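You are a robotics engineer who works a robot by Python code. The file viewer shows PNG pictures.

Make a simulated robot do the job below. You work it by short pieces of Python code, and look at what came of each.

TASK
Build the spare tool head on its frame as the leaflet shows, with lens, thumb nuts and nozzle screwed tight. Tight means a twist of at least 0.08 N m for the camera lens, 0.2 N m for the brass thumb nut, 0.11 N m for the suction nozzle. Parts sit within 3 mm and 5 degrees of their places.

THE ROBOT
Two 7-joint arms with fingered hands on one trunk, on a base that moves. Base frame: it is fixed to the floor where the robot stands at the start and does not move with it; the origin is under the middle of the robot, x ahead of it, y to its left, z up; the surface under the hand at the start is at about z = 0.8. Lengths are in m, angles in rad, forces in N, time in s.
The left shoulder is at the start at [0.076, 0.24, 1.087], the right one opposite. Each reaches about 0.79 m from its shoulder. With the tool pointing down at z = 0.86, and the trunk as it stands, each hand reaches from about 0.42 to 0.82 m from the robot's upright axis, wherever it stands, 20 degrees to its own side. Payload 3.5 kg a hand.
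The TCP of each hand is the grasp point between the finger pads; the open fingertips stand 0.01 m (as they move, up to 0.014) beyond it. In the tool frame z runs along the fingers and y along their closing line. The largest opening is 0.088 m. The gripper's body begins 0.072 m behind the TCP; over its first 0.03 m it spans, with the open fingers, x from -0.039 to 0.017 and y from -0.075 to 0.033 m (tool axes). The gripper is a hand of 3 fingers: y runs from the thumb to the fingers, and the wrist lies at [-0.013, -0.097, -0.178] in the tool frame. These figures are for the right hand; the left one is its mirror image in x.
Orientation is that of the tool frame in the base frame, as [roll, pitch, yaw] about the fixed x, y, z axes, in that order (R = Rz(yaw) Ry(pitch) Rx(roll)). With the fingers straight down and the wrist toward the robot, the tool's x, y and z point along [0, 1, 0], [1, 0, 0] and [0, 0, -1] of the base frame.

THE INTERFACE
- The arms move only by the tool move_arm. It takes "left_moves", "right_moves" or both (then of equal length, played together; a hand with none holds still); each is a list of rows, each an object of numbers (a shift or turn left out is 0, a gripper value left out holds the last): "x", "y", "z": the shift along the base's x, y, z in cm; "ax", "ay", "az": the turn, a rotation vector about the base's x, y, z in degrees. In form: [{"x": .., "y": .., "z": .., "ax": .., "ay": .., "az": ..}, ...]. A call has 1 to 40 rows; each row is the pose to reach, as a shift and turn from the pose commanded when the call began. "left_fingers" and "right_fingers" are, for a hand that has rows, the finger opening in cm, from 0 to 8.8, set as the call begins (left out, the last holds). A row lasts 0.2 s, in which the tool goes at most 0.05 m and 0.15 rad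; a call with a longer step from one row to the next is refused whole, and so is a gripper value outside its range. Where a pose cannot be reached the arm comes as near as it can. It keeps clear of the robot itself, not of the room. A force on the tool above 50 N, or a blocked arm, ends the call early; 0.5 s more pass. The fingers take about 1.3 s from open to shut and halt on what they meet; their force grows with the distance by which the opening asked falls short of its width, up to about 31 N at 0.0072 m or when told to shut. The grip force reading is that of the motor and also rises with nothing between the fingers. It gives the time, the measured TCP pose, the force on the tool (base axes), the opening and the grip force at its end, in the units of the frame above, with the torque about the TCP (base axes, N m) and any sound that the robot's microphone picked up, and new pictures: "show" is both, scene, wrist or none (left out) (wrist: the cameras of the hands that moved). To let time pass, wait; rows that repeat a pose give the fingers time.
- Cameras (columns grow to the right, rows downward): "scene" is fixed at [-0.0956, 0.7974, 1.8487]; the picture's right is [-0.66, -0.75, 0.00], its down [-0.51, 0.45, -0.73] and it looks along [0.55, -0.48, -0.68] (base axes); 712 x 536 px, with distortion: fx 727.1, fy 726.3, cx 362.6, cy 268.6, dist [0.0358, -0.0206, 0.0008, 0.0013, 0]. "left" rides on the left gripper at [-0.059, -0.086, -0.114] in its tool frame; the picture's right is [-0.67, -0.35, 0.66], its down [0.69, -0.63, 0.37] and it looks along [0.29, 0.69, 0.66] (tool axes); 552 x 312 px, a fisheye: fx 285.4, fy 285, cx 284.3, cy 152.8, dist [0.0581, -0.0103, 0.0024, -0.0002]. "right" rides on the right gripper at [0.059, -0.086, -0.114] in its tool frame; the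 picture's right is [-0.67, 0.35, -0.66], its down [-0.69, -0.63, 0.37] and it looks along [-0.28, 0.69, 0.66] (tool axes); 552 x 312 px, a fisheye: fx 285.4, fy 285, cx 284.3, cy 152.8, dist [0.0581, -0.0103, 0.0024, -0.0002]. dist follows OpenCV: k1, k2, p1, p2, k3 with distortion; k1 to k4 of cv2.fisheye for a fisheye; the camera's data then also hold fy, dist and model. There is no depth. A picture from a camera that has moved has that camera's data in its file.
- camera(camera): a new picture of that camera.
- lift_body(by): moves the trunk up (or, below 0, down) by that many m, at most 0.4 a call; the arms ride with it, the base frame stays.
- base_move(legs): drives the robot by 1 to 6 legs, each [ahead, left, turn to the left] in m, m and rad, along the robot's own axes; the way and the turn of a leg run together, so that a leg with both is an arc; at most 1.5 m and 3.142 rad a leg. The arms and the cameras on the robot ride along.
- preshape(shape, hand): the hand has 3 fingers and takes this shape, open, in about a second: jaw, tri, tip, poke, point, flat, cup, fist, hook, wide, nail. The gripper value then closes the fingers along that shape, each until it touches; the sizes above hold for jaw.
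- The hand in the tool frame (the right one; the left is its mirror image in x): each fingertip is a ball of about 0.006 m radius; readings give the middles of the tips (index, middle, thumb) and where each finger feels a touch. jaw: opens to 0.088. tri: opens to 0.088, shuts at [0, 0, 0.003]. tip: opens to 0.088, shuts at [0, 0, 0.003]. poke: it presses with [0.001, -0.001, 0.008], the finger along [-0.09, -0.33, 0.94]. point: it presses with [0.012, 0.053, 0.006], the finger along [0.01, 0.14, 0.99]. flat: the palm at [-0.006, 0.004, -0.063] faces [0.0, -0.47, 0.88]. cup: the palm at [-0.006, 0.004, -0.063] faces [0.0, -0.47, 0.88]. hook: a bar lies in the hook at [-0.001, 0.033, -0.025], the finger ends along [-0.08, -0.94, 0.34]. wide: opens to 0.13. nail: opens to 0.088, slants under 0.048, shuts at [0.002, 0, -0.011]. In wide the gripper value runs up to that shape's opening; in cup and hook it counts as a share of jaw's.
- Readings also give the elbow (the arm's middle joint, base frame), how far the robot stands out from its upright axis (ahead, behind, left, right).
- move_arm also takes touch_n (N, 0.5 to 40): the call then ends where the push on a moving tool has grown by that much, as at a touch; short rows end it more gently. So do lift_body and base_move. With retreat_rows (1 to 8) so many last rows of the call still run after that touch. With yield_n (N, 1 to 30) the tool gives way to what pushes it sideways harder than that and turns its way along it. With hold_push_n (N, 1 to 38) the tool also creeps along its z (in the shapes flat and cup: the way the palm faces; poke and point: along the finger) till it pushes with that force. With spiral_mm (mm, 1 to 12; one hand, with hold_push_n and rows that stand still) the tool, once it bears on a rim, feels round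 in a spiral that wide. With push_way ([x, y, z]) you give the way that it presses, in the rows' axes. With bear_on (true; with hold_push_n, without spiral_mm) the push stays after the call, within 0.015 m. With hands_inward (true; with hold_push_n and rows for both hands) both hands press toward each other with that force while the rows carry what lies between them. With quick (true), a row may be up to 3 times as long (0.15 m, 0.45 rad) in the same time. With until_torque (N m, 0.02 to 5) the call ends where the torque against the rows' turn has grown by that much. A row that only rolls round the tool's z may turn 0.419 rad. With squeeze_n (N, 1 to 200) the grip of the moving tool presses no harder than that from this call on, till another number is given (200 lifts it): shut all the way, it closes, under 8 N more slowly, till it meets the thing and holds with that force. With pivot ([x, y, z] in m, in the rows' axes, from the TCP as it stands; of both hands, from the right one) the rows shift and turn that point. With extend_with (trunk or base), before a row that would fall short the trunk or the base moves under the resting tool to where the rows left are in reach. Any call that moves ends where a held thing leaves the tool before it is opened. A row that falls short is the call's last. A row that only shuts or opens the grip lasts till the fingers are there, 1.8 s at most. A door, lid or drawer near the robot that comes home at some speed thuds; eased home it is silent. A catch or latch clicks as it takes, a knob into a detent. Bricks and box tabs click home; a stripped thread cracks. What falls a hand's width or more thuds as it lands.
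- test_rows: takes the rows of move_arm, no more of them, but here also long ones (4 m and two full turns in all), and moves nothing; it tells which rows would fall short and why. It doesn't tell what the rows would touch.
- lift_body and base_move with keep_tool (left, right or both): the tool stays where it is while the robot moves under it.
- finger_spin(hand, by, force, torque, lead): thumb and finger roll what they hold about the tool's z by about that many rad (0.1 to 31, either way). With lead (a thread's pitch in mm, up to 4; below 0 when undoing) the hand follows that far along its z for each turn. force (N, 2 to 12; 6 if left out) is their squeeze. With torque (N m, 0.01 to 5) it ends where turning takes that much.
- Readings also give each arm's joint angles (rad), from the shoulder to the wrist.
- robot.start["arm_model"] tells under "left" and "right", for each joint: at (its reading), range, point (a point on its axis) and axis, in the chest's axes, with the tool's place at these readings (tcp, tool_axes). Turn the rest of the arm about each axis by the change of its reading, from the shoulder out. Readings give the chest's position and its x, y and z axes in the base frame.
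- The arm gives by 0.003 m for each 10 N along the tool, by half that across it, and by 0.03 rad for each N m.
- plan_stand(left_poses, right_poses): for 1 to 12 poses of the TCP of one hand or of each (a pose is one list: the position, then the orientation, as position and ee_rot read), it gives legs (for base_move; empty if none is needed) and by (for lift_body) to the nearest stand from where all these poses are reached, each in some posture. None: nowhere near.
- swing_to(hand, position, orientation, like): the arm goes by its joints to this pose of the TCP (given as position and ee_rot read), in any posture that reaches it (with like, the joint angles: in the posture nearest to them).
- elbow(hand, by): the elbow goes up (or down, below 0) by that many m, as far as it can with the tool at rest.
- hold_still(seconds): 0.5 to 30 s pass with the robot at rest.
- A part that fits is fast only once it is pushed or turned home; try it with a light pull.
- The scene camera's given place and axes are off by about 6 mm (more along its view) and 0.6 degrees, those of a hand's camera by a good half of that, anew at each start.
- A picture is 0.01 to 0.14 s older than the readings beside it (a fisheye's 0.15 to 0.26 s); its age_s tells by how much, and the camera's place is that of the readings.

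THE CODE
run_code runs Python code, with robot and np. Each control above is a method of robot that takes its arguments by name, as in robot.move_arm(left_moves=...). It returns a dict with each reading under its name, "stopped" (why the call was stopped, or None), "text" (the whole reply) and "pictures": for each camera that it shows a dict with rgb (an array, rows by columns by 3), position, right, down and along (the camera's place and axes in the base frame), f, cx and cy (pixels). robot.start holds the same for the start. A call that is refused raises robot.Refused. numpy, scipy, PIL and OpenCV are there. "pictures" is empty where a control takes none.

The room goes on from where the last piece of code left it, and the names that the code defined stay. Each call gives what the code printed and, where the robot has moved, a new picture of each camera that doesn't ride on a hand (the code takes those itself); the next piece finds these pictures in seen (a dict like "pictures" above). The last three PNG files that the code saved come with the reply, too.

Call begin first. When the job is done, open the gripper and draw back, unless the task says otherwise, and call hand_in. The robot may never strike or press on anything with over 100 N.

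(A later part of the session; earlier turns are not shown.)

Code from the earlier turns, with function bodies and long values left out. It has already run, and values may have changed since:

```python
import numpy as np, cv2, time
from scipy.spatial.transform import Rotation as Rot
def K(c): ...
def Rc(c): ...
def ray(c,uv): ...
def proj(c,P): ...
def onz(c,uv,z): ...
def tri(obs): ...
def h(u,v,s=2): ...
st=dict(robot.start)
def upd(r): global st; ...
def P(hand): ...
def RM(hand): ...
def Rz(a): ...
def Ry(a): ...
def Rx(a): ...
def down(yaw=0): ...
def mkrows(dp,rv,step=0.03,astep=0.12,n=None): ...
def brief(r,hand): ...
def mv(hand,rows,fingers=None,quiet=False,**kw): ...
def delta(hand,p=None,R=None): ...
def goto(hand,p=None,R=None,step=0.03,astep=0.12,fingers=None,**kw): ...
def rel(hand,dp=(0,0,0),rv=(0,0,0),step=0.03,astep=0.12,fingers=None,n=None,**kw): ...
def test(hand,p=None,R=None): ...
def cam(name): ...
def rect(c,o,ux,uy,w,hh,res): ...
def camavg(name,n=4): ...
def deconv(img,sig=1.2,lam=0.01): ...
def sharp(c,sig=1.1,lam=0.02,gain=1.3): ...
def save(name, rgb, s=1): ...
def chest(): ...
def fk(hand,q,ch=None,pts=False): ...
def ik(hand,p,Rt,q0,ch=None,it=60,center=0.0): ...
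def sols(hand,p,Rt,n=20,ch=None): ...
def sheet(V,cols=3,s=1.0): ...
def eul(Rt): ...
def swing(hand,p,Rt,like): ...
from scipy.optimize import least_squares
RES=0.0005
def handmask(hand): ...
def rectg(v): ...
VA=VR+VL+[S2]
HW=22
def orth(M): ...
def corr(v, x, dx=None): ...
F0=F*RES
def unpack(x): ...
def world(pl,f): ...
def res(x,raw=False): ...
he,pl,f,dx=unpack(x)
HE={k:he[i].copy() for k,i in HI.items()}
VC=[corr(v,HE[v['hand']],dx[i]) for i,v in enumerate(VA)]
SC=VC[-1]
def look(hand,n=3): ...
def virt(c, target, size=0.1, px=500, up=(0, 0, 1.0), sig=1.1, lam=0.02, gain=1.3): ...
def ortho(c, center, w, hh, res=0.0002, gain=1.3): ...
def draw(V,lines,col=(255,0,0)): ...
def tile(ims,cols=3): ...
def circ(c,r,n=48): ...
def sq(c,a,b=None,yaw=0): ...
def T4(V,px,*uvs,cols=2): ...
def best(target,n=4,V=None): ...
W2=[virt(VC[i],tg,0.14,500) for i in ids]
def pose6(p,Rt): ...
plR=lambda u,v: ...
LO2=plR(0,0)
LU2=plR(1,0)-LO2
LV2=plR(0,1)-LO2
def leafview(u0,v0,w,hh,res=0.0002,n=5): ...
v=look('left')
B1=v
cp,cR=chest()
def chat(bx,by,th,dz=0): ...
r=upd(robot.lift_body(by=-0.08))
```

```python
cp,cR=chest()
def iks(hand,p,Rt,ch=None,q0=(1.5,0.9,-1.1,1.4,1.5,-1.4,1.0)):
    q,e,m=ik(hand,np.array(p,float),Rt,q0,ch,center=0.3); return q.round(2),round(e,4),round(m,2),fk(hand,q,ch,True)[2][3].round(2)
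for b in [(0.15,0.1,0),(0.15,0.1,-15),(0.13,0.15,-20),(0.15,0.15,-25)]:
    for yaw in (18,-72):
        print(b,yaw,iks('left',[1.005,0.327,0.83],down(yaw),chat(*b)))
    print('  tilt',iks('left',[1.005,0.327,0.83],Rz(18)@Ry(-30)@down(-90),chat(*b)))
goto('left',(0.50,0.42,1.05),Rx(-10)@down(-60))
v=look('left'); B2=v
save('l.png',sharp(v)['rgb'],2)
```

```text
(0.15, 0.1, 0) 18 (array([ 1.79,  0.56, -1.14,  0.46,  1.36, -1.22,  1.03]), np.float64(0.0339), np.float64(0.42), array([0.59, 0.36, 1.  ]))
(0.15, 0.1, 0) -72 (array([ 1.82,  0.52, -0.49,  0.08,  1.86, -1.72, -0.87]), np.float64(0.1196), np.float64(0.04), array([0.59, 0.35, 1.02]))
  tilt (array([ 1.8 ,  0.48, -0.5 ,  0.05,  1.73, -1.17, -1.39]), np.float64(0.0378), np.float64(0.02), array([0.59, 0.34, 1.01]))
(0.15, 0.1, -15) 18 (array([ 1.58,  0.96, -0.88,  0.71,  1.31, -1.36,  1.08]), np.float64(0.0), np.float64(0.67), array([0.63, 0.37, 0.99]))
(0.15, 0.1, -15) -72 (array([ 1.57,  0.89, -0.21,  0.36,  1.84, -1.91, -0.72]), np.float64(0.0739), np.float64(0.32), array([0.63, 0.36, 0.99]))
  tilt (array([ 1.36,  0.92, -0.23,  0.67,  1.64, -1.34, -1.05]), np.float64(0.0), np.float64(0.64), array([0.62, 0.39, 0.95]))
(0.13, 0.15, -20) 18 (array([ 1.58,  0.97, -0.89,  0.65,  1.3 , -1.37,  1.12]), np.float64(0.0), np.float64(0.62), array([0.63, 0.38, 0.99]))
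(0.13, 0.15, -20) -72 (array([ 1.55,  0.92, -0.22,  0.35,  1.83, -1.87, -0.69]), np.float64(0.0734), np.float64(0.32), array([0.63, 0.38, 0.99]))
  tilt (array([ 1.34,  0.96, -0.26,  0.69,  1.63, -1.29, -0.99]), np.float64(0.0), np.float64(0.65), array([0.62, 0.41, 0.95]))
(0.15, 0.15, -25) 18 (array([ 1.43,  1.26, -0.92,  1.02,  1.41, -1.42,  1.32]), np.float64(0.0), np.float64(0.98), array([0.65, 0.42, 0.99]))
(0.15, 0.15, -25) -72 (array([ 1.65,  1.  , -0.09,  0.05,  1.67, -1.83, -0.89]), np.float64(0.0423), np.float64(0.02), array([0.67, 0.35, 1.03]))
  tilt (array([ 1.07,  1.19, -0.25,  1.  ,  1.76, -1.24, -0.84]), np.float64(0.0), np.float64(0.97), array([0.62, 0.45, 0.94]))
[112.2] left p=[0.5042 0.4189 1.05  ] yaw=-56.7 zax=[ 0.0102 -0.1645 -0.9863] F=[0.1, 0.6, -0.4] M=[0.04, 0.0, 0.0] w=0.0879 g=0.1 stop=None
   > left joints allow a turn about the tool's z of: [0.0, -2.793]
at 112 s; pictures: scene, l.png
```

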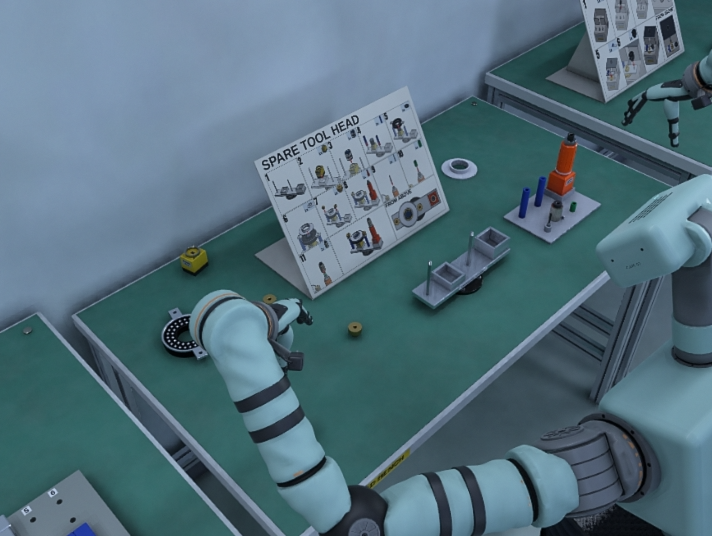

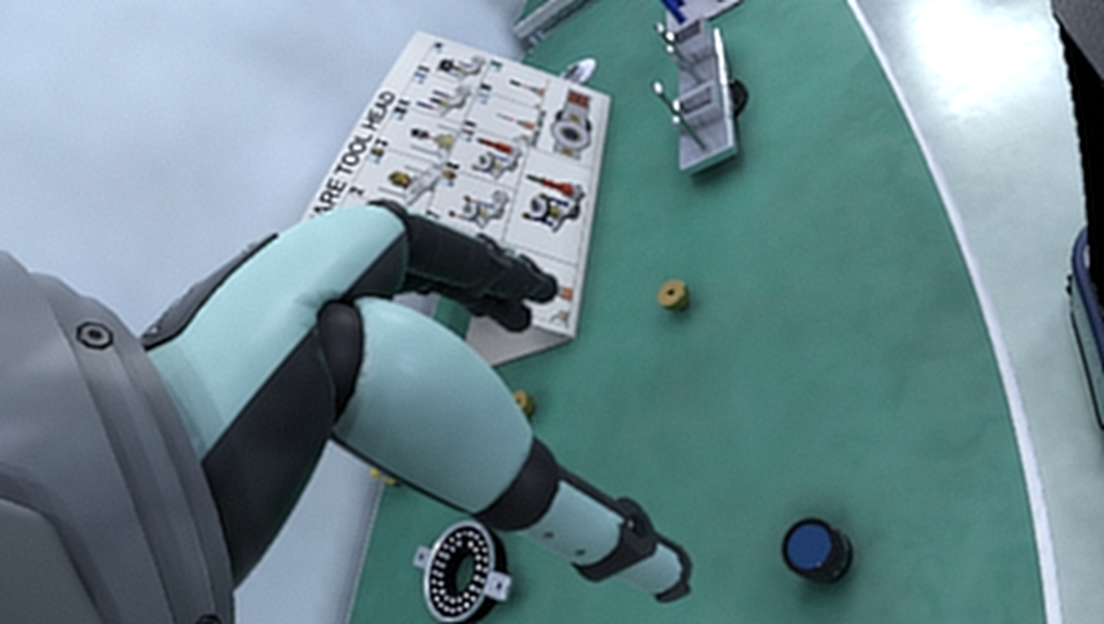

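```python
for uv in [(1052,0),(1062,50),(1078,130),(1086,225),(1072,260)]:
    d=ray(B2,h(*uv)); p=B2['position']
    print(uv,[ (p+d*(y-p[1])/d[1]).round(3) for y in (0.12,0,-0.1,-0.15)])
print(tri([(B1,h(965,170)),(B2,h(1086,225))]))
goto('left',(0.42,0.42,1.10),down(10))
print(st['left_joint angles'],st['stands out'])
```

```text
(1052, 0) [array([0.285, 0.12 , 0.904]), array([0.247, 0.   , 0.82 ]), array([ 0.214, -0.1  ,  0.75 ]), array([ 0.198, -0.15 ,  0.715])]
(1062, 50) [array([0.285, 0.12 , 0.862]), array([0.246, 0.   , 0.763]), array([ 0.214, -0.1  ,  0.681]), array([ 0.198, -0.15 ,  0.64 ])]
(1078, 130) [array([0.28 , 0.12 , 0.781]), array([0.24 , 0.   , 0.655]), array([ 0.206, -0.1  ,  0.551]), array([ 0.19 , -0.15 ,  0.498])]
(1086, 225) [array([0.278, 0.12 , 0.657]), array([0.237, 0.   , 0.489]), array([ 0.202, -0.1  ,  0.35 ]), array([ 0.185, -0.15 ,  0.281])]
(1072, 260) [array([0.293, 0.12 , 0.606]), array([0.257, 0.   , 0.422]), array([ 0.228, -0.1  ,  0.268]), array([ 0.213, -0.15 ,  0.192])]
(array([ 0.1275, -0.3   ,  0.0763]), [0.0074441854606310046, 0.007444185460630975])
[114.6] left p=[0.4219 0.4202 1.1002] yaw=9.9 zax=[ 0.008   0.0044 -1.    ] F=[-0.3, 0.3, -0.8] M=[0.02, 0.0, 0.02] w=0.0879 g=0.0 stop=None
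   > left joints allow a turn about the tool's z of: [0.873, -1.396]
[0.361, 1.775, 0.932, 1.866, 2.546, -2.388, 1.534] [0.514, 0.242, 0.592, 0.581]
at 115 s; pictures: scene
```

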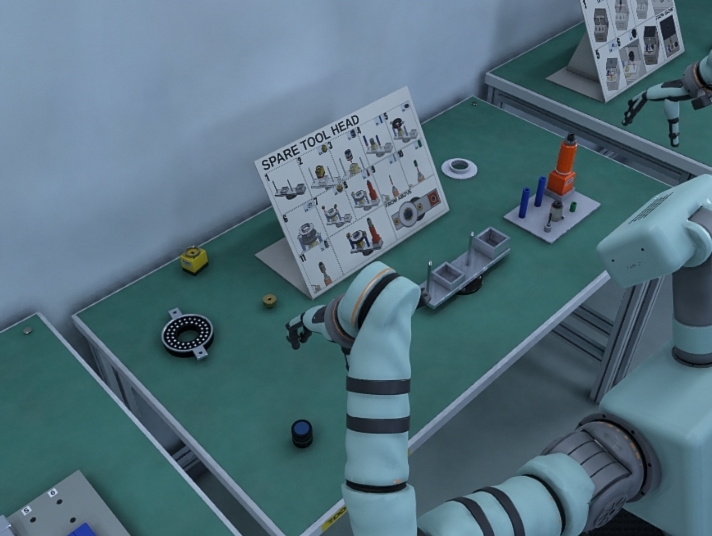

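```python
swing('left',[0.56,0.33,1.10],down(10),[1.8,1.4,-1.1,1.8,1.9,-1.6,1.2])
r=upd(robot.base_move(legs=[[0.0,0.15,0.0],[0,0,-0.436],[0.0997,0.0465,0]])); print(r['text'])
```

```text
[117.4] left p=[0.5602 0.3302 1.1004] yaw=10.0 zax=[-0.0008  0.0009 -1.    ] F=[-0.3, -0.1, 0.5] M=[0.0, -0.01, 0.03] w=0.0879 g=0.1 stop=None
[2.096, 1.562, -1.03, 1.703, 2.208, -2.059, 1.487] [0.2692, 0.4766, 1.126]
t: 121.5
left_position: [0.7563, 0.212, 1.1012]
left_ee_rot: [3.142, -0.002, 1.311]
left_ft_force: [0.0, -0.4, 0.5]
left_moment: [-0.01, 0.04, -0.02]
left_gripper_width: 0.0879
left_grasp_force: 0.1
left_shape: jaw
left_fingertips: [[-0.0055, 0.0498, 0.0009], [0.0085, 0.0497, 0.0032], [0.0009, -0.05, 0.0014]]
left_joint angles: [2.098, 1.562, -1.028, 1.703, 2.21, -2.063, 1.491]
left_elbow: [0.5566, 0.4689, 1.1249]
right_position: [0.3661, -0.3666, 1.1209]
right_ee_rot: [3.139, 0.0, 1.138]
right_ft_force: [-0.2, -0.9, -0.1]
right_moment: [0.01, 0.0, 0.01]
right_gripper_width: 0.0877
right_grasp_force: 0.0
right_shape: jaw
right_fingertips: [[0.0056, 0.0495, 0.0026], [-0.0086, 0.0498, 0.0035], [0.0001, -0.0512, 0.001]]
right_joint angles: [1.765, 1.869, -0.539, 1.901, 2.534, -2.131, 1.351]
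right_elbow: [0.0558, -0.3922, 1.1119]
trunk travel left (down, up): [-0.096, 0.358]
robot x, y, heading: [0.113, 0.1494, -0.435]
stands out: [0.622, 0.249, 0.542, 0.582]
chest position: [0.1767, 0.1179, 1.004]
chest axes: [[0.8551, -0.3972, -0.3333], [0.4214, 0.9069, 0.0003], [0.3022, -0.1407, 0.9428]]
at 121 s; pictures: scene
```

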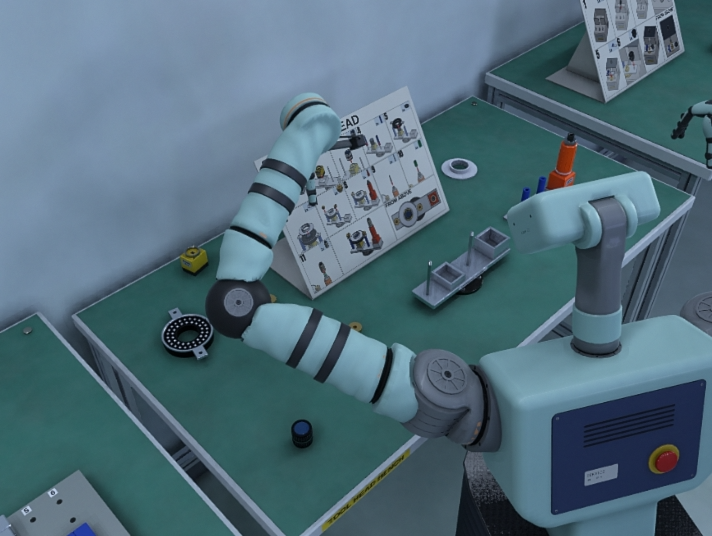

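```python
def rectg2(v):
    g=dict(v); g['rgb']=sharp(v,1.0,0.05)['rgb'].mean(2)
    im=rect(g,LO2,LU2,LV2,0.43,0.32,RES)
    g['rgb']=handmask(v['hand']).astype(np.float32)
    mk=rect(g,LO2,LU2,LV2,0.43,0.32,RES)>0.99
    return cv2.GaussianBlur(im.astype(np.float32),(0,0),1.5),mk
acc=0;ws=0
for i in (0,1,5,7,8,10,16,17,23,24,25,27):
    im,mk=rectg2(VC[i]); mk=cv2.GaussianBlur(cv2.erode(mk.astype(np.float32),np.ones((15,15))),(0,0),3); acc=acc+im*mk; ws=ws+mk
REF=(acc/np.maximum(ws,1e-3)).astype(np.float32)
F2=np.round((f+F0)/RES).astype(int)
def loc(v,sp=0.0006,sa=0.0015,verbose=True,SR=16):
    im,mk=rectg2(v); X=[];U=[]
    for x,y in F2:
        if min(x,y)<HW: continue
        T=REF[y-HW:y+HW+1,x-HW:x+HW+1]; x0=max(0,x-HW-SR);y0=max(0,y-HW-SR)
        sc=cv2.matchTemplate(im[y0:y+HW+SR+1,x0:x+HW+SR+1],T,cv2.TM_CCOEFF_NORMED); _,mx,_,(j,i)=cv2.minMaxLoc(sc)
        if mx<0.9 or i in(0,sc.shape[0]-1) or j in(0,sc.shape[1]-1): continue
        if not mk[y0+i:y0+i+2*HW+1,x0+j:x0+j+2*HW+1].all(): continue
        ddx=(sc[i,j-1]-sc[i,j+1])/(2*(sc[i,j-1]-2*sc[i,j]+sc[i,j+1])); ddy=(sc[i-1,j]-sc[i+1,j])/(2*(sc[i-1,j]-2*sc[i,j]+sc[i+1,j]))
        X.append(LO2+x*RES*LU2+y*RES*LV2); U.append(proj(v,LO2+(x0+j+HW+ddx)*RES*LU2+(y0+i+HW+ddy)*RES*LV2))
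    if len(X)<5:
        if verbose: print('loc: too few',len(X))
        return v
    X=np.array(X);U=np.array(U); sg=np.array([sp]*3+[sa]*3)
    fn=lambda d:np.r_[((proj(corr(v,np.zeros(6),d*sg),X)-U)/0.2).ravel(),d]
    s=least_squares(fn,np.zeros(6),loss='soft_l1',f_scale=3); d=s.x*sg
    o=corr(v,np.zeros(6),d)
    Q=Rot.from_rotvec(d[3:]).as_matrix(); o['tcp']=v['tcp']+d[:3]; o['R']=Q@v['R']
    if verbose: print('loc n',len(X),'d mm/mrad',(d*1000).round(1),'rms',np.sqrt(np.mean(fn(s.x)[:-6]**2)).round(2)*0.2)
    return o
v=look('left'); v2=loc(v,0.005,0.01)
save('l.png',sharp(v)['rgb'],2)
test('left',(0.92,0.36,0.97),down(18))
```

```text
loc n 82 d mm/mrad [ 4.8  0.3 -3.2  3.4  5.  -0.5] rms 0.07800000000000001
every row is in reach
left fingertips at the last pose, as now bent (base frame): [[0.969, 0.371, 0.967], [0.966, 0.384, 0.966], [0.874, 0.345, 0.968]]
at 121 s; pictures: scene, l.png
```

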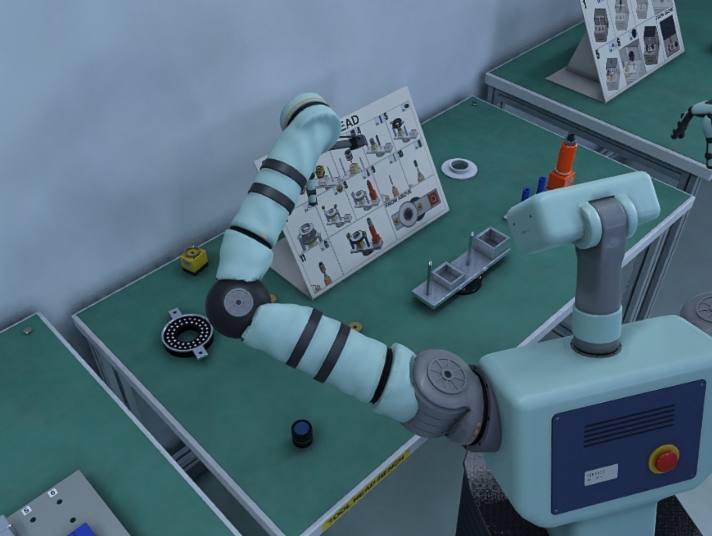

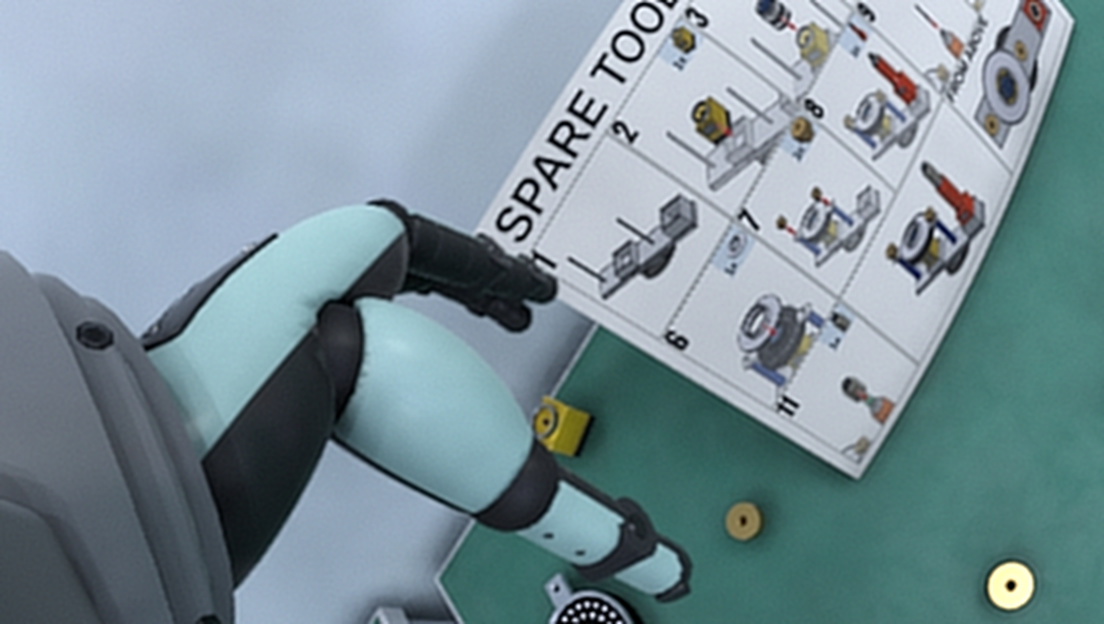

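```python
_=loc(B1,0.005,0.01); _=loc(B2,0.005,0.01)
for i in (16,23,25,7,1): _=loc(corr(VA[i],HE[VA[i]['hand']]),0.005,0.01)
print(v['tcp'],v['position'],v['age_s'])
raw=cam('left'); print(raw['position'], P('left')+RM('left')@np.array([-0.059,-0.086,-0.114]))
r=upd(robot.hold_still(seconds=0.5)); print(P('left'))
v=look('left'); v2=loc(v,0.005,0.01)
goto('left',(0.76,0.25,1.03),down(-10))
v=look('left'); v2=loc(v,0.005,0.01)
goto('left',(0.70,0.15,1.03),down(-20))
v=look('left'); v2=loc(v,0.005,0.01)
```

```text
loc: too few 4
loc n 53 d mm/mrad [-1.1 -0.2  1.1  0.3 -0.5 -1.8] rms 0.13
loc n 45 d mm/mrad [-0.1 -1.  -0.  -0.5  0.3  0.7] rms 0.044000000000000004
loc n 43 d mm/mrad [ 1.2 -0.6 -0.4  0.2 -0.3 -0.3] rms 0.064
loc n 108 d mm/mrad [-0.3  0.6  0.1 -2.1 -1.8  1.2] rms 0.066
loc n 118 d mm/mrad [-0.1  0.1 -0.1 -1.5 -0.2  0. ] rms 0.05600000000000001
loc n 48 d mm/mrad [ 1.4 -0.8 -0.5  2.1  0.1  0.7] rms 0.074
[0.7563 0.212  1.1012] [0.6522 0.1735 1.216 ] 0.181
[0.6571 0.1766 1.2153] [0.658  0.1768 1.2151]
[0.7582 0.2126 1.0996]
loc n 82 d mm/mrad [ 1.5 -1.1  1.   0.1  1.9 -1.8] rms 0.062
[123.0] left p=[0.7594 0.2505 1.0324] yaw=-10.1 zax=[-0.0021 -0.0027 -1.    ] F=[0.2, -0.4, 0.1] M=[-0.02, -0.02, -0.01] w=0.0879 g=0.0 stop=None
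   > left joints allow a turn about the tool's z of: [1.396, -1.047]
loc n 43 d mm/mrad [ 0.5 -0.   1.2  5.3 -2.4 -1. ] rms 0.057999999999999996
[124.9] left p=[0.6993 0.1482 1.0301] yaw=-19.6 zax=[ 0.002 -0.005 -1.   ] F=[0.5, 0.0, 0.1] M=[0.02, -0.02, 0.03] w=0.0879 g=0.1 stop=None
   > left joints allow a turn about the tool's z of: [1.571, -1.571]
loc n 71 d mm/mrad [-0.9 -0.6 -0.7  0.7  0.6  0.6] rms 0.064
at 125 s; pictures: scene
```

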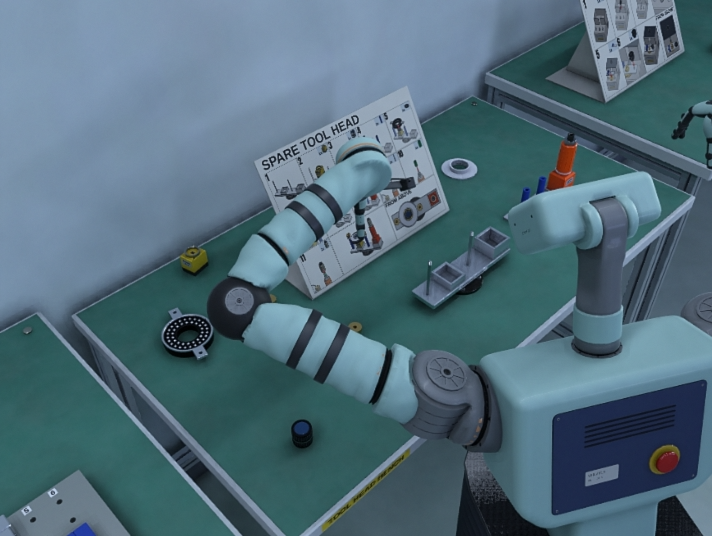

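```python
def look(hand,n=3,wait=True,reg=False):
    if wait: upd(robot.hold_still(seconds=0.6))
    v=camavg(hand,n); v['hand']=hand
    if hand=='scene':
        d=dict(SC); d['rgb']=v['rgb']; return d
    v=corr(v,HE[hand])
    return loc(v) if reg else v
goto('left',(0.74,0.40,1.03),down(0))
goto('left',(0.88,0.42,0.97),down(-10))
a1=look('left',reg=True)
goto('left',(0.95,0.40,0.92),down(10))
a2=look('left')
print(st['left_joint angles'],st['left_elbow'])
save('l.png',tile([sharp(a1),sharp(a2)],1),2)
```

```text
[127.3] left p=[0.7384 0.4001 1.0277] yaw=-0.5 zax=[-0.0006  0.002  -1.    ] F=[0.2, 0.5, -0.2] M=[0.01, 0.0, 0.01] w=0.0879 g=0.1 stop=None
   > left joints allow a turn about the tool's z of: [1.222, -0.873]
[129.5] left p=[0.8827 0.4202 0.9673] yaw=-9.6 zax=[-0.0006  0.0062 -1.    ] F=[0.1, 0.0, -0.1] M=[0.02, -0.02, 0.01] w=0.0879 g=0.1 stop=None
   > left joints allow a turn about the tool's z of: [1.047, -1.92]
loc: too few 0
[131.3] left p=[0.9493 0.3998 0.9232] yaw=9.8 zax=[-0.0002 -0.0021 -1.    ] F=[0.8, -0.5, 0.2] M=[0.0, -0.02, 0.05] w=0.0879 g=0.0 stop=None
   > left joints allow a turn about the tool's z of: [0.873, -1.047]
[1.766, 1.545, -1.349, 1.061, 1.787, -1.309, 0.97] [0.5708, 0.4749, 1.0721]
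at 132 s; pictures: scene, l.png
```

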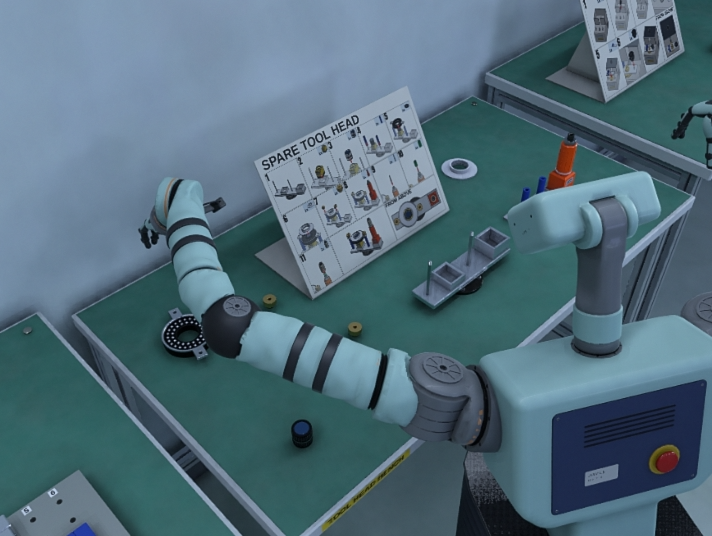

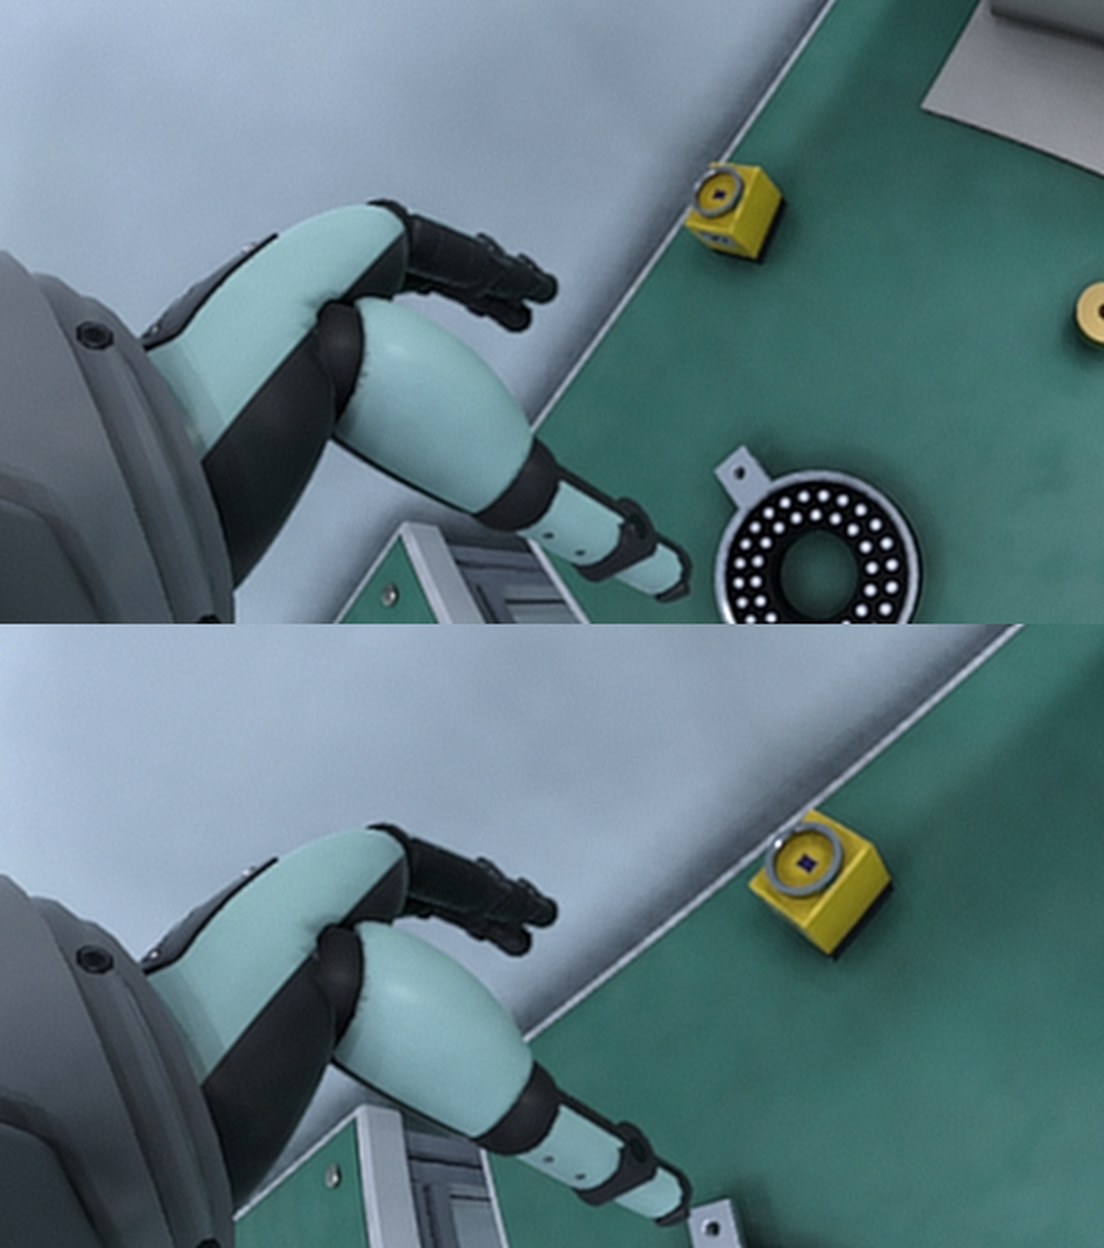

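```python
print('sensor',tri([(a1,h(719,194)),(a2,h(806,862-624)),(W2[5],(177,113)),(W2[1],(277,109))]))
print('prop corner',onz(a1,h(993,12),0.803),onz(a1,h(921,106),0.803))
print('back edge',onz(a2,h(1020,0),0.80),onz(a2,h(525,1042-624),0.80))
def box(c,a,b,z0,z1,yaw):
    A=sq((c[0],c[1],z0),a,b,yaw);B=sq((c[0],c[1],z1),a,b,yaw); return [A,B]+[[A[i],B[i]] for i in range(4)]
cb=np.array([1.005,0.3267,0.845])
ims=[draw(virt(v,cb-[0,0,0.02],0.09,500),box(cb,0.034,0.042,0.802,0.845,18)+[circ(cb+[0,0,0.005],0.015)]) for v in (a1,a2,SC)]
s=look('scene',wait=False)
pc=a2['position']; Rt=a2['R']
V=virt(s,pc,0.25,500); ims.append(draw(V,[[pc,pc+Rt[:,0]*-0.03],[pc,pc+Rt[:,1]*-0.03],[pc,pc+Rt[:,2]*-0.03],[a2['tcp']]]))
save('f.png',tile(ims,2))
```

```text
sensor (array([1.006 , 0.3266, 0.8445]), [0.0004961242756287545, 0.0006463779578755512, 0.00028302103316136596, 0.0008469707738855369])
prop corner [0.9527 0.1252 0.803 ] [0.959  0.2091 0.803 ]
back edge [1.0728 0.1533 0.8   ] [1.0476 0.5219 0.8   ]
at 132 s; pictures: f.png
```

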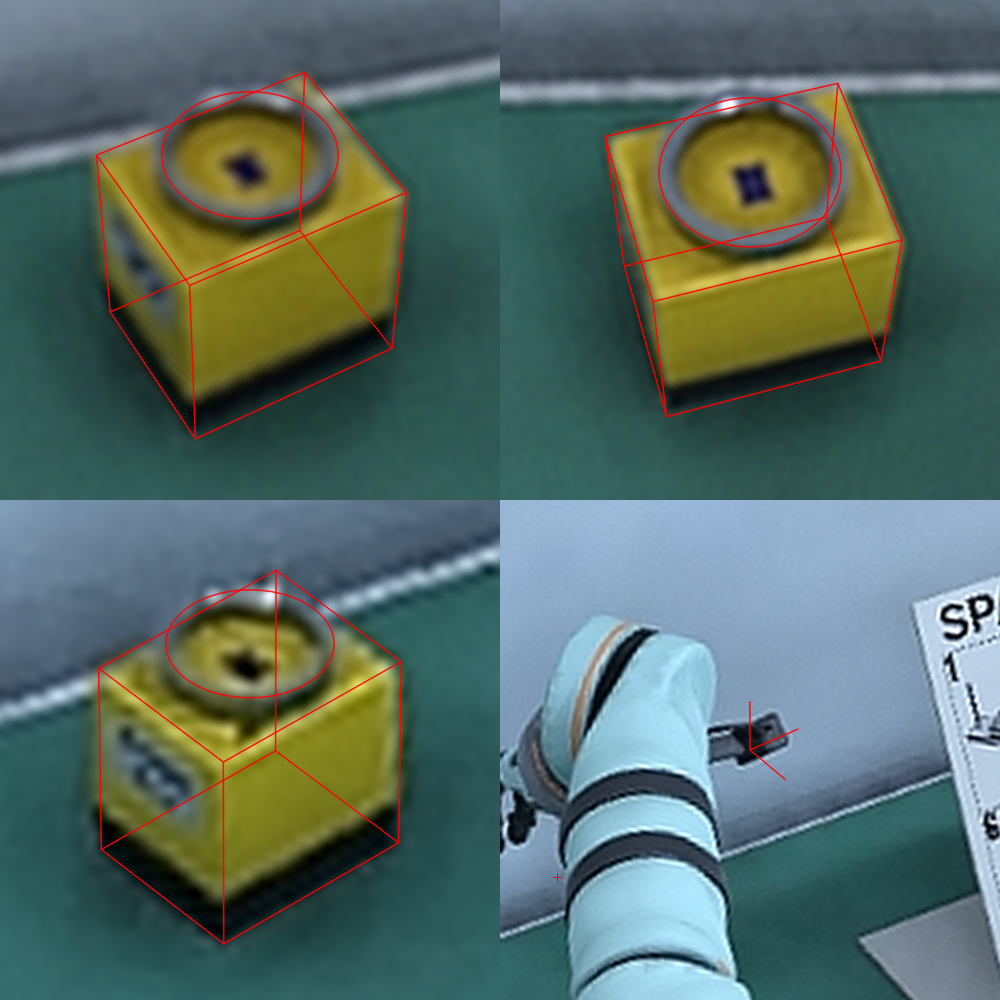

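```python
def still(s=0.6): return upd(robot.hold_still(seconds=s))
def fine(hand,p,Rt,tol=0.0008,n=2,**kw):
    r=goto(hand,p,Rt,quiet=True,**kw)
    if r['stopped']: brief(r,hand); return r
    for i in range(n):
        r=still(0.5); dp,rv=delta(hand,p,Rt)
        if np.linalg.norm(dp)<tol and np.linalg.norm(rv)<0.005: break
        r=goto(hand,p,Rt,quiet=True)
    else: r=still(0.5)
    brief(r,hand); return r
cb=np.array([1.0057,0.3266,0.845])
goto('left',(0.98,0.36,0.90),down(18),fingers=5.5)
fine('left',(cb[0],cb[1],0.875),down(18),step=0.015,touch_n=6)
a3=look('left',wait=False)
tips=lambda hand: P(hand)+np.array(st[hand+'_fingertips'])@RM(hand).T
print(st['left_fingertips'])
V=draw(virt(a3,cb,0.14,800),box(cb,0.034,0.042,0.802,0.845,18)+[[t] for t in tips('left')])
save('f.png',V['rgb'])
```

```text
[132.9] left p=[0.9786 0.3616 0.9013] yaw=17.7 zax=[-0.0009  0.0008 -1.    ] F=[-1.2, 0.3, -0.1] M=[0.0, 0.03, -0.03] w=0.053 g=5.0 stop=None
   > left joints allow a turn about the tool's z of: [0.873, -0.698]
[138.7] left p=[1.0055 0.326  0.8757] yaw=18.1 zax=[ 0.0009 -0.0008 -1.    ] F=[0.0, 0.1, 0.4] M=[0.02, 0.03, 0.0] w=0.0549 g=0.0 stop=None
[[-0.0045, 0.0334, 0.0028], [0.0091, 0.0328, 0.0019], [-0.0004, -0.0338, 0.0036]]
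at 139 s; pictures: scene, f.png
```

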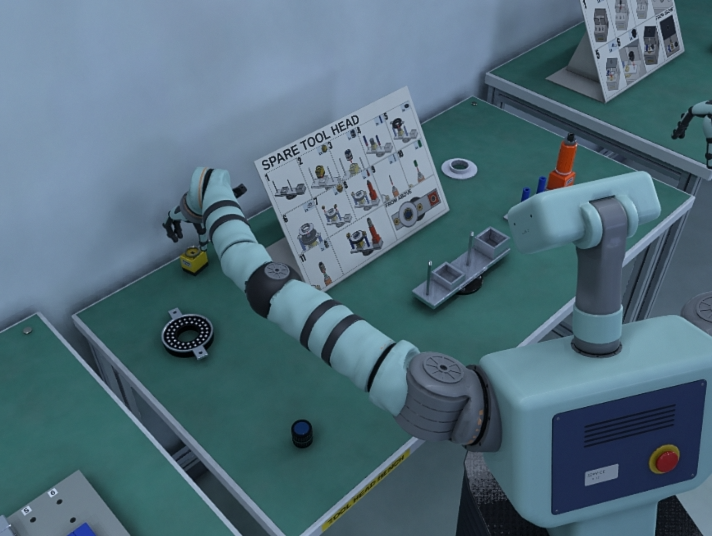

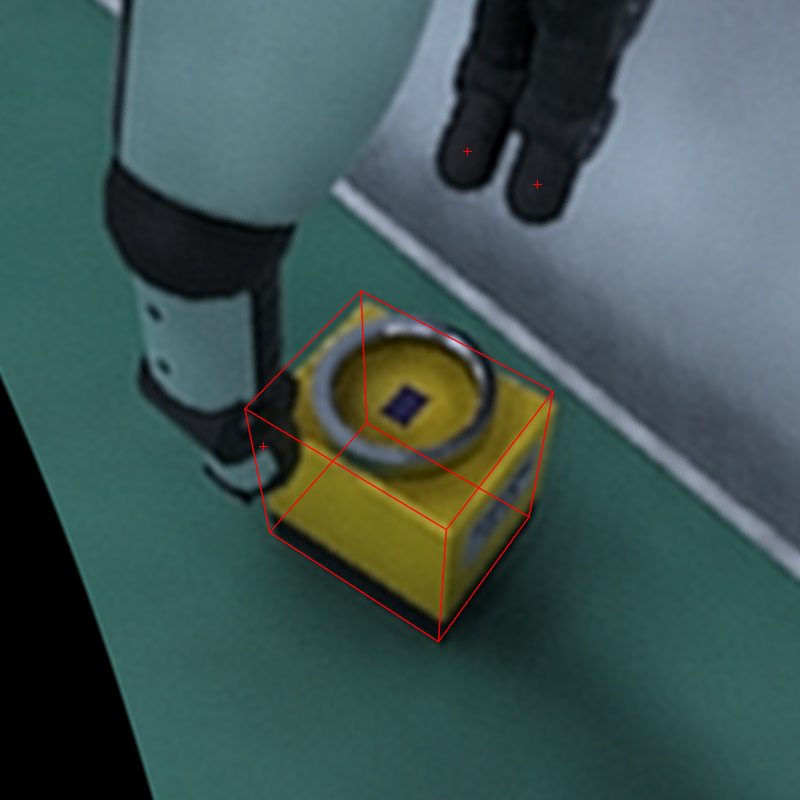

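```python
def grip(hand,fingers=0,n=6,**kw):
    return mv(hand,[dict(x=0,y=0,z=0)]*n,fingers=fingers,**kw)
r=goto('left',(cb[0],cb[1],0.833),down(18),step=0.01,touch_n=4)
if not r['stopped']:
    r=grip('left',0,squeeze_n=15)
    print(r['text'])
    r=rel('left',(0,0,0.03),step=0.01)
    a4=look('left'); brief(st,'left')
    save('f.png',virt(a4,P('left'),0.12,700)['rgb'])
```

```text
[140.8] left p=[1.0059 0.3274 0.833 ] yaw=18.1 zax=[ 0.0009 -0.0008 -1.    ] F=[0.1, -0.6, 0.3] M=[-0.02, -0.03, 0.03] w=0.0549 g=0.1 stop=None
   > left joints allow a turn about the tool's z of: [0.524, -0.349]
[143.3] left p=[1.0061 0.3279 0.8324] yaw=18.1 zax=[ 0.0009 -0.0008 -1.    ] F=[0.2, -0.6, 0.2] M=[-0.02, 0.03, 0.02] w=0.028 g=14.5 stop=None
   > left_touch: [[-0.0047, 0.0143, 0.0026], [0.009, 0.014, 0.0029], [0.0, -0.0187, 0.002]]
   > left joints allow a turn about the tool's z of: [0.524, -0.349]
t: 143.3
left_position: [1.0061, 0.3279, 0.8324]
left_ee_rot: [3.141, 0.001, 1.887]
left_ft_force: [0.2, -0.6, 0.2]
left_mean force: [-0.16, -0.1, 0.1]
left_moment: [-0.02, 0.03, 0.02]
left_gripper_width: 0.028
left_grasp_force: 14.5
left_shape: jaw
left_fingertips: [[-0.0055, 0.0195, 0.0033], [0.0085, 0.0182, 0.0033], [-0.0006, -0.0218, 0.0018]]
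left_touch: [[-0.0047, 0.0143, 0.0026], [0.009, 0.014, 0.0029], [0.0, -0.0187, 0.002]]
left_joint angles: [1.693, 1.126, -1.36, 0.625, 1.63, -1.201, 1.08]
left_elbow: [0.6266, 0.37, 1.0201]
right_position: [0.3668, -0.3679, 1.1193]
right_ee_rot: [3.141, 0.0, 1.138]
right_ft_force: [-0.9, 0.6, 0.3]
right_mean force: [0.03, -0.06, -0.1]
right_moment: [-0.01, 0.0, -0.03]
right_gripper_width: 0.0877
right_grasp_force: 0.0
right_shape: jaw
right_fingertips: [[0.0056, 0.0495, 0.0026], [-0.0086, 0.0498, 0.0035], [0.0001, -0.0512, 0.001]]
right_joint angles: [1.761, 1.873, -0.539, 1.902, 2.531, -2.126, 1.347]
right_elbow: [0.058, -0.3916, 1.1134]
left joints allow a turn about the tool's z of: [0.524, -0.349]
trunk travel left (down, up): [-0.096, 0.358]
robot x, y, heading: [0.1128, 0.1494, -0.435]
stands out: [0.776, 0.249, 0.586, 0.581]
chest position: [0.1772, 0.1173, 1.0056]
chest axes: [[0.8548, -0.3973, -0.3338], [0.4214, 0.9069, -0.0001], [0.3028, -0.1406, 0.9426]]
[144.3] left p=[1.0054 0.3285 0.8652] yaw=18.1 zax=[ 0.0009 -0.0008 -1.    ] F=[0.1, -0.1, -1.1] M=[-0.01, -0.02, -0.01] w=0.028 g=14.7 stop=None
   > left_touch: [[-0.005, 0.0145, 0.0027], [0.0089, 0.0154, 0.0034], [0.0005, -0.0184, 0.0016]]
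   > left joints allow a turn about the tool's z of: [0.524, -0.349]
[144.9] left p=[1.0055 0.3285 0.865 ] yaw=18.1 zax=[ 0.0009 -0.0008 -1.    ] F=[-0.3, -0.9, -0.9] M=[-0.03, 0.01, 0.05] w=0.028 g=15.1 stop=None
   > left_touch: [[-0.0053, 0.0157, 0.0026], [0.0086, 0.0145, 0.003], [0.0002, -0.0195, 0.0023]]
at 145 s; pictures: scene, f.png
```

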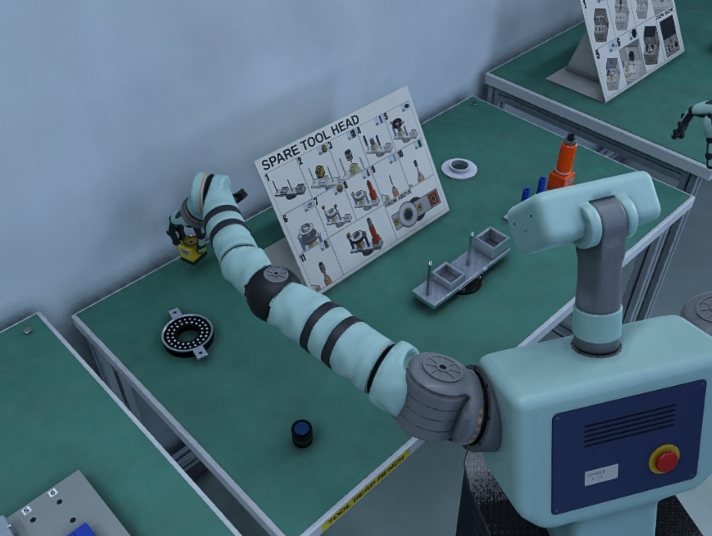

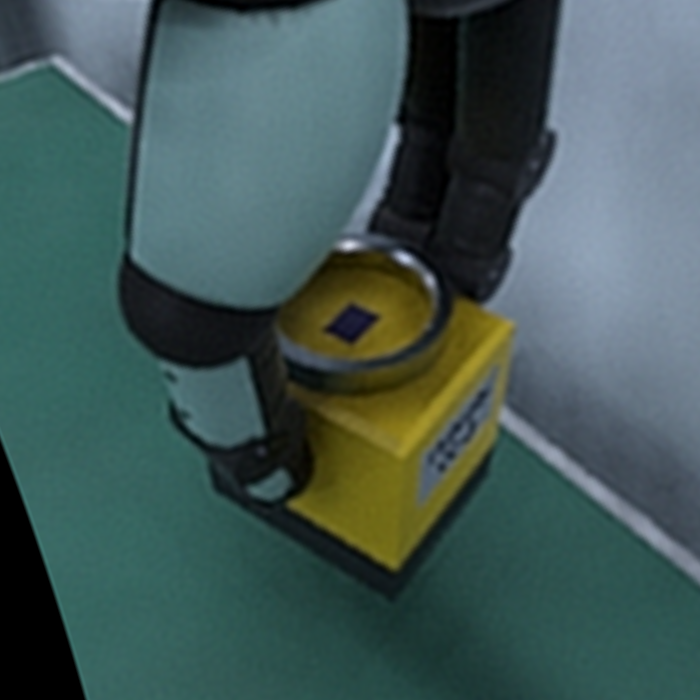

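```python
goto('left',(0.96,0.38,0.90),down(18),step=0.02)
goto('left',(0.72,0.35,0.91),down(18),step=0.025)
q=st['left_joint angles']; print(q)
for yaw in (30,45,60,-30,-45,-60): print(yaw,iks('left',[0.68,0.33,0.833],down(yaw),q0=q))
print(iks('left',[0.611,-0.031,0.865],down(3.8),q0=q))
print(iks('left',[0.611,-0.031,0.865],down(3.8),chat(0.0,0.0,0),q0=q))
```

```text
[146.8] left p=[0.9607 0.3783 0.8977] yaw=18.1 zax=[-0.0003 -0.0011 -1.    ] F=[-0.1, 0.0, -0.7] M=[-0.04, 0.0, 0.01] w=0.0267 g=15.2 stop=None
   > left_touch: [[-0.0052, 0.0146, 0.0032], [0.0082, 0.0158, 0.0036], [0.0004, -0.0195, 0.0028]]
   > left joints allow a turn about the tool's z of: [1.047, -0.873]
[149.4] left p=[0.7168 0.351  0.9099] yaw=17.6 zax=[-0.0003 -0.0011 -1.    ] F=[-0.1, 0.4, -0.8] M=[-0.01, -0.04, 0.03] w=0.027 g=14.7 stop=None
   > left_touch: [[-0.0045, 0.015, 0.0032], [0.0097, 0.0148, 0.003], [0.0006, -0.0197, 0.0025]]
   > left joints allow a turn about the tool's z of: [1.92, -0.698]
[1.848, 2.077, -1.395, 2.271, 1.752, -1.651, 1.927]
30 (array([ 1.36,  1.94, -1.12,  2.42,  1.64, -1.77,  2.49]), np.float64(0.0), np.float64(0.09), array([0.49, 0.55, 1.09]))
45 (array([ 1.64,  1.84, -1.38,  2.37,  1.84, -2.05,  2.86]), np.float64(0.0), np.float64(0.14), array([0.51, 0.53, 1.08]))
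60 (array([ 2.17,  1.74, -1.97,  2.29,  2.  , -2.13,  2.98]), np.float64(0.0534), np.float64(0.02), array([0.53, 0.51, 1.1 ]))
-30 (array([ 1.38,  2.23, -1.34,  2.32,  1.57, -0.63,  0.77]), np.float64(0.0), np.float64(0.19), array([0.41, 0.57, 1.13]))
-45 (array([ 1.5 ,  2.22, -1.46,  2.24,  1.96, -0.61,  0.14]), np.float64(0.0), np.float64(0.28), array([0.41, 0.57, 1.12]))
-60 (array([ 1.7 ,  2.18, -1.64,  2.14,  2.29, -0.75, -0.35]), np.float64(0.0), np.float64(0.38), array([0.42, 0.58, 1.1 ]))
(array([ 2.37,  0.75, -1.81,  1.95,  1.93, -1.74,  2.72]), np.float64(0.0), np.float64(0.28), array([0.58, 0.23, 1.16]))
(array([ 1.98,  0.6 , -1.36,  1.56,  1.61, -1.76,  2.05]), np.float64(0.0), np.float64(0.95), array([0.43, 0.25, 1.05]))
at 149 s; pictures: scene
```

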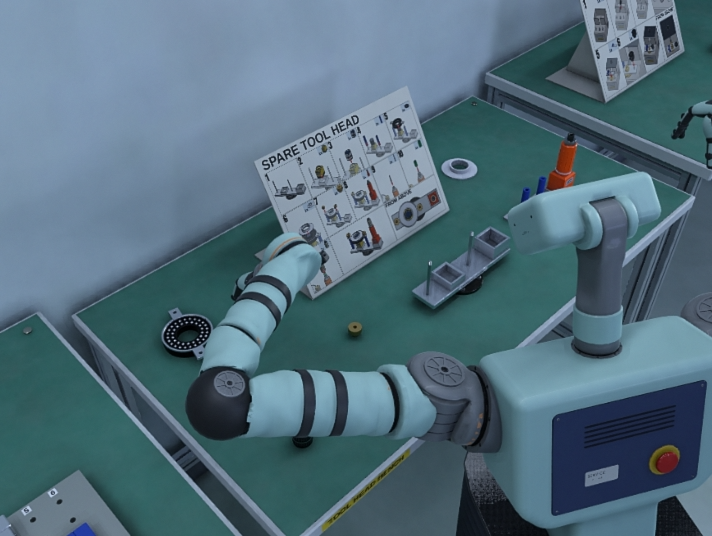

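```python
def base(): return np.array(st['robot x, y, heading'],float)
def legs_to(*W):
    x,y,th=base(); legs=[]
    for (X,Y,T) in W:
        T=np.radians(T); d=Rz(np.degrees(-th))[:2,:2]@np.array([X-x,Y-y])
        if np.hypot(*d)>0.003: legs.append([float(d[0]),float(d[1]),0.0])
        if abs(T-th)>0.01: legs.append([0.,0.,float(T-th)])
        x,y,th=X,Y,T
    return legs
def drive(*W,**kw):
    r=upd(robot.base_move(legs=legs_to(*W),**kw)); still(1.0)
    print('base',base(),'stop',r['stopped'],'L',P('left'),'R',P('right'),'out',st['stands out'])
    for l in r['text'].split('\n'):
        if l and not l.startswith(('t:','left','right','trunk','robot x','stands','chest')): print('  >',l)
goto('left',(0.73,0.20,0.98),down(-10),step=0.025)
print(st['left_joint angles'])
drive((0.0,0.15,0),(0.0,0.0,0))
cp,cR=chest()
q=st['left_joint angles']
for yaw in (30,45,60,-30,-45,-60): print(yaw,iks('left',[0.62,0.30,0.833],down(yaw),q0=q))
```

```text
[152.0] left p=[0.7336 0.1999 0.9798] yaw=-9.8 zax=[-0.0014  0.0073 -1.    ] F=[0.5, 0.0, -1.7] M=[0.0, 0.0, 0.02] w=0.027 g=15.3 stop=None
   > left_touch: [[-0.0055, 0.0151, 0.0035], [0.0085, 0.0146, 0.0027], [-0.0001, -0.0187, 0.0036]]
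   > left joints allow a turn about the tool's z of: [1.745, -1.396]
[1.969, 1.672, -1.21, 2.073, 1.943, -1.754, 1.686]
base [-0.0019 -0.0026 -0.    ] stop None L [0.544  0.3044 0.9807] R [ 0.4489 -0.3637  1.1199] out [0.592, 0.242, 0.567, 0.581]
30 (array([ 1.63,  1.37, -1.26,  1.86,  1.51, -1.65,  1.99]), np.float64(0.0), np.float64(0.66), array([0.32, 0.46, 1.04]))
45 (array([ 1.78,  1.3 , -1.43,  1.81,  1.62, -1.81,  2.32]), np.float64(0.0), np.float64(0.68), array([0.34, 0.44, 1.05]))
60 (array([ 1.96,  1.22, -1.67,  1.72,  1.79, -1.89,  2.61]), np.float64(0.0), np.float64(0.39), array([0.36, 0.42, 1.08]))
-30 (array([ 1.36,  1.47, -0.98,  1.7 ,  1.87, -1.04,  0.34]), np.float64(0.0), np.float64(0.81), array([0.29, 0.49, 1.02]))
-45 (array([ 1.21,  1.36, -0.72,  1.57,  2.06, -1.24, -0.01]), np.float64(0.0), np.float64(0.8), array([0.29, 0.48, 0.98]))
-60 (array([ 1.14,  1.19, -0.47,  1.43,  2.18, -1.57, -0.21]), np.float64(0.0), np.float64(0.68), array([0.31, 0.46, 0.95]))
at 157 s; pictures: scene
```

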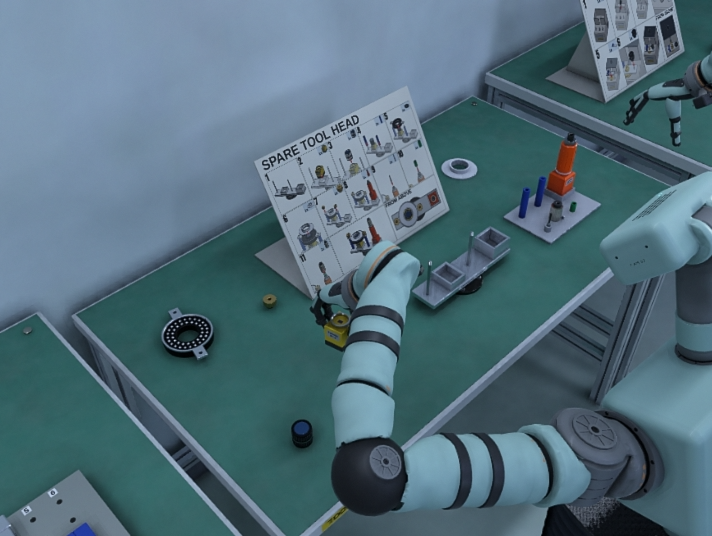

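```python
goto('left',(0.62,0.30,0.90),down(55),step=0.02)
fine('left',(0.62,0.30,0.845),down(55),step=0.015)
r=rel('left',(0,0,-0.018),step=0.001,touch_n=2.5)
r=still(); brief(r,'left')
```

```text
[158.7] left p=[0.6183 0.2998 0.9   ] yaw=54.9 zax=[ 0.0052 -0.003  -1.    ] F=[-0.1, 0.9, -2.1] M=[-0.01, -0.01, -0.04] w=0.0258 g=15.0 stop=None
   > left_touch: [[-0.005, 0.0157, 0.0041], [0.0088, 0.016, 0.0036], [0.0008, -0.0185, 0.0032]]
   > left joints allow a turn about the tool's z of: [2.793, -0.873]
[162.3] left p=[0.62   0.2984 0.8452] yaw=54.9 zax=[-0.0087  0.0068 -0.9999] F=[0.3, -0.1, -0.7] M=[0.04, 0.04, 0.03] w=0.0253 g=14.7 stop=None
   > left_touch: [[-0.005, 0.0152, 0.0039], [0.0087, 0.0156, 0.0028], [-0.0005, -0.0175, 0.0028]]
[166.2] left p=[0.6199 0.2992 0.8325] yaw=54.9 zax=[-0.0087  0.0068 -0.9999] F=[-0.6, 0.2, -0.9] M=[0.02, 0.0, 0.0] w=0.0265 g=15.4 stop=stopped in row 17 (left hand): the force on the tool changed by as much as was asked; the commanded pose now lies on the row's line, as far along as the tool got
   > left_touch: [[-0.0049, 0.0158, 0.0026], [0.0083, 0.0151, 0.003], [0.0002, -0.0193, 0.0018]]
   > left joints allow a turn about the tool's z of: [2.967, -0.873]
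   > stopped in row 17 (left hand): the force on the tool changed by as much as was asked; the commanded pose now lies on the row's line, as far along as the tool got
[166.8] left p=[0.6199 0.2992 0.8325] yaw=54.9 zax=[-0.007   0.0057 -1.    ] F=[-0.2, -0.2, -0.7] M=[0.0, -0.01, -0.01] w=0.0265 g=15.5 stop=None
   > left_touch: [[-0.0052, 0.0144, 0.0025], [0.0094, 0.0149, 0.0034], [-0.0003, -0.0189, 0.0018]]
at 167 s; pictures: scene
```

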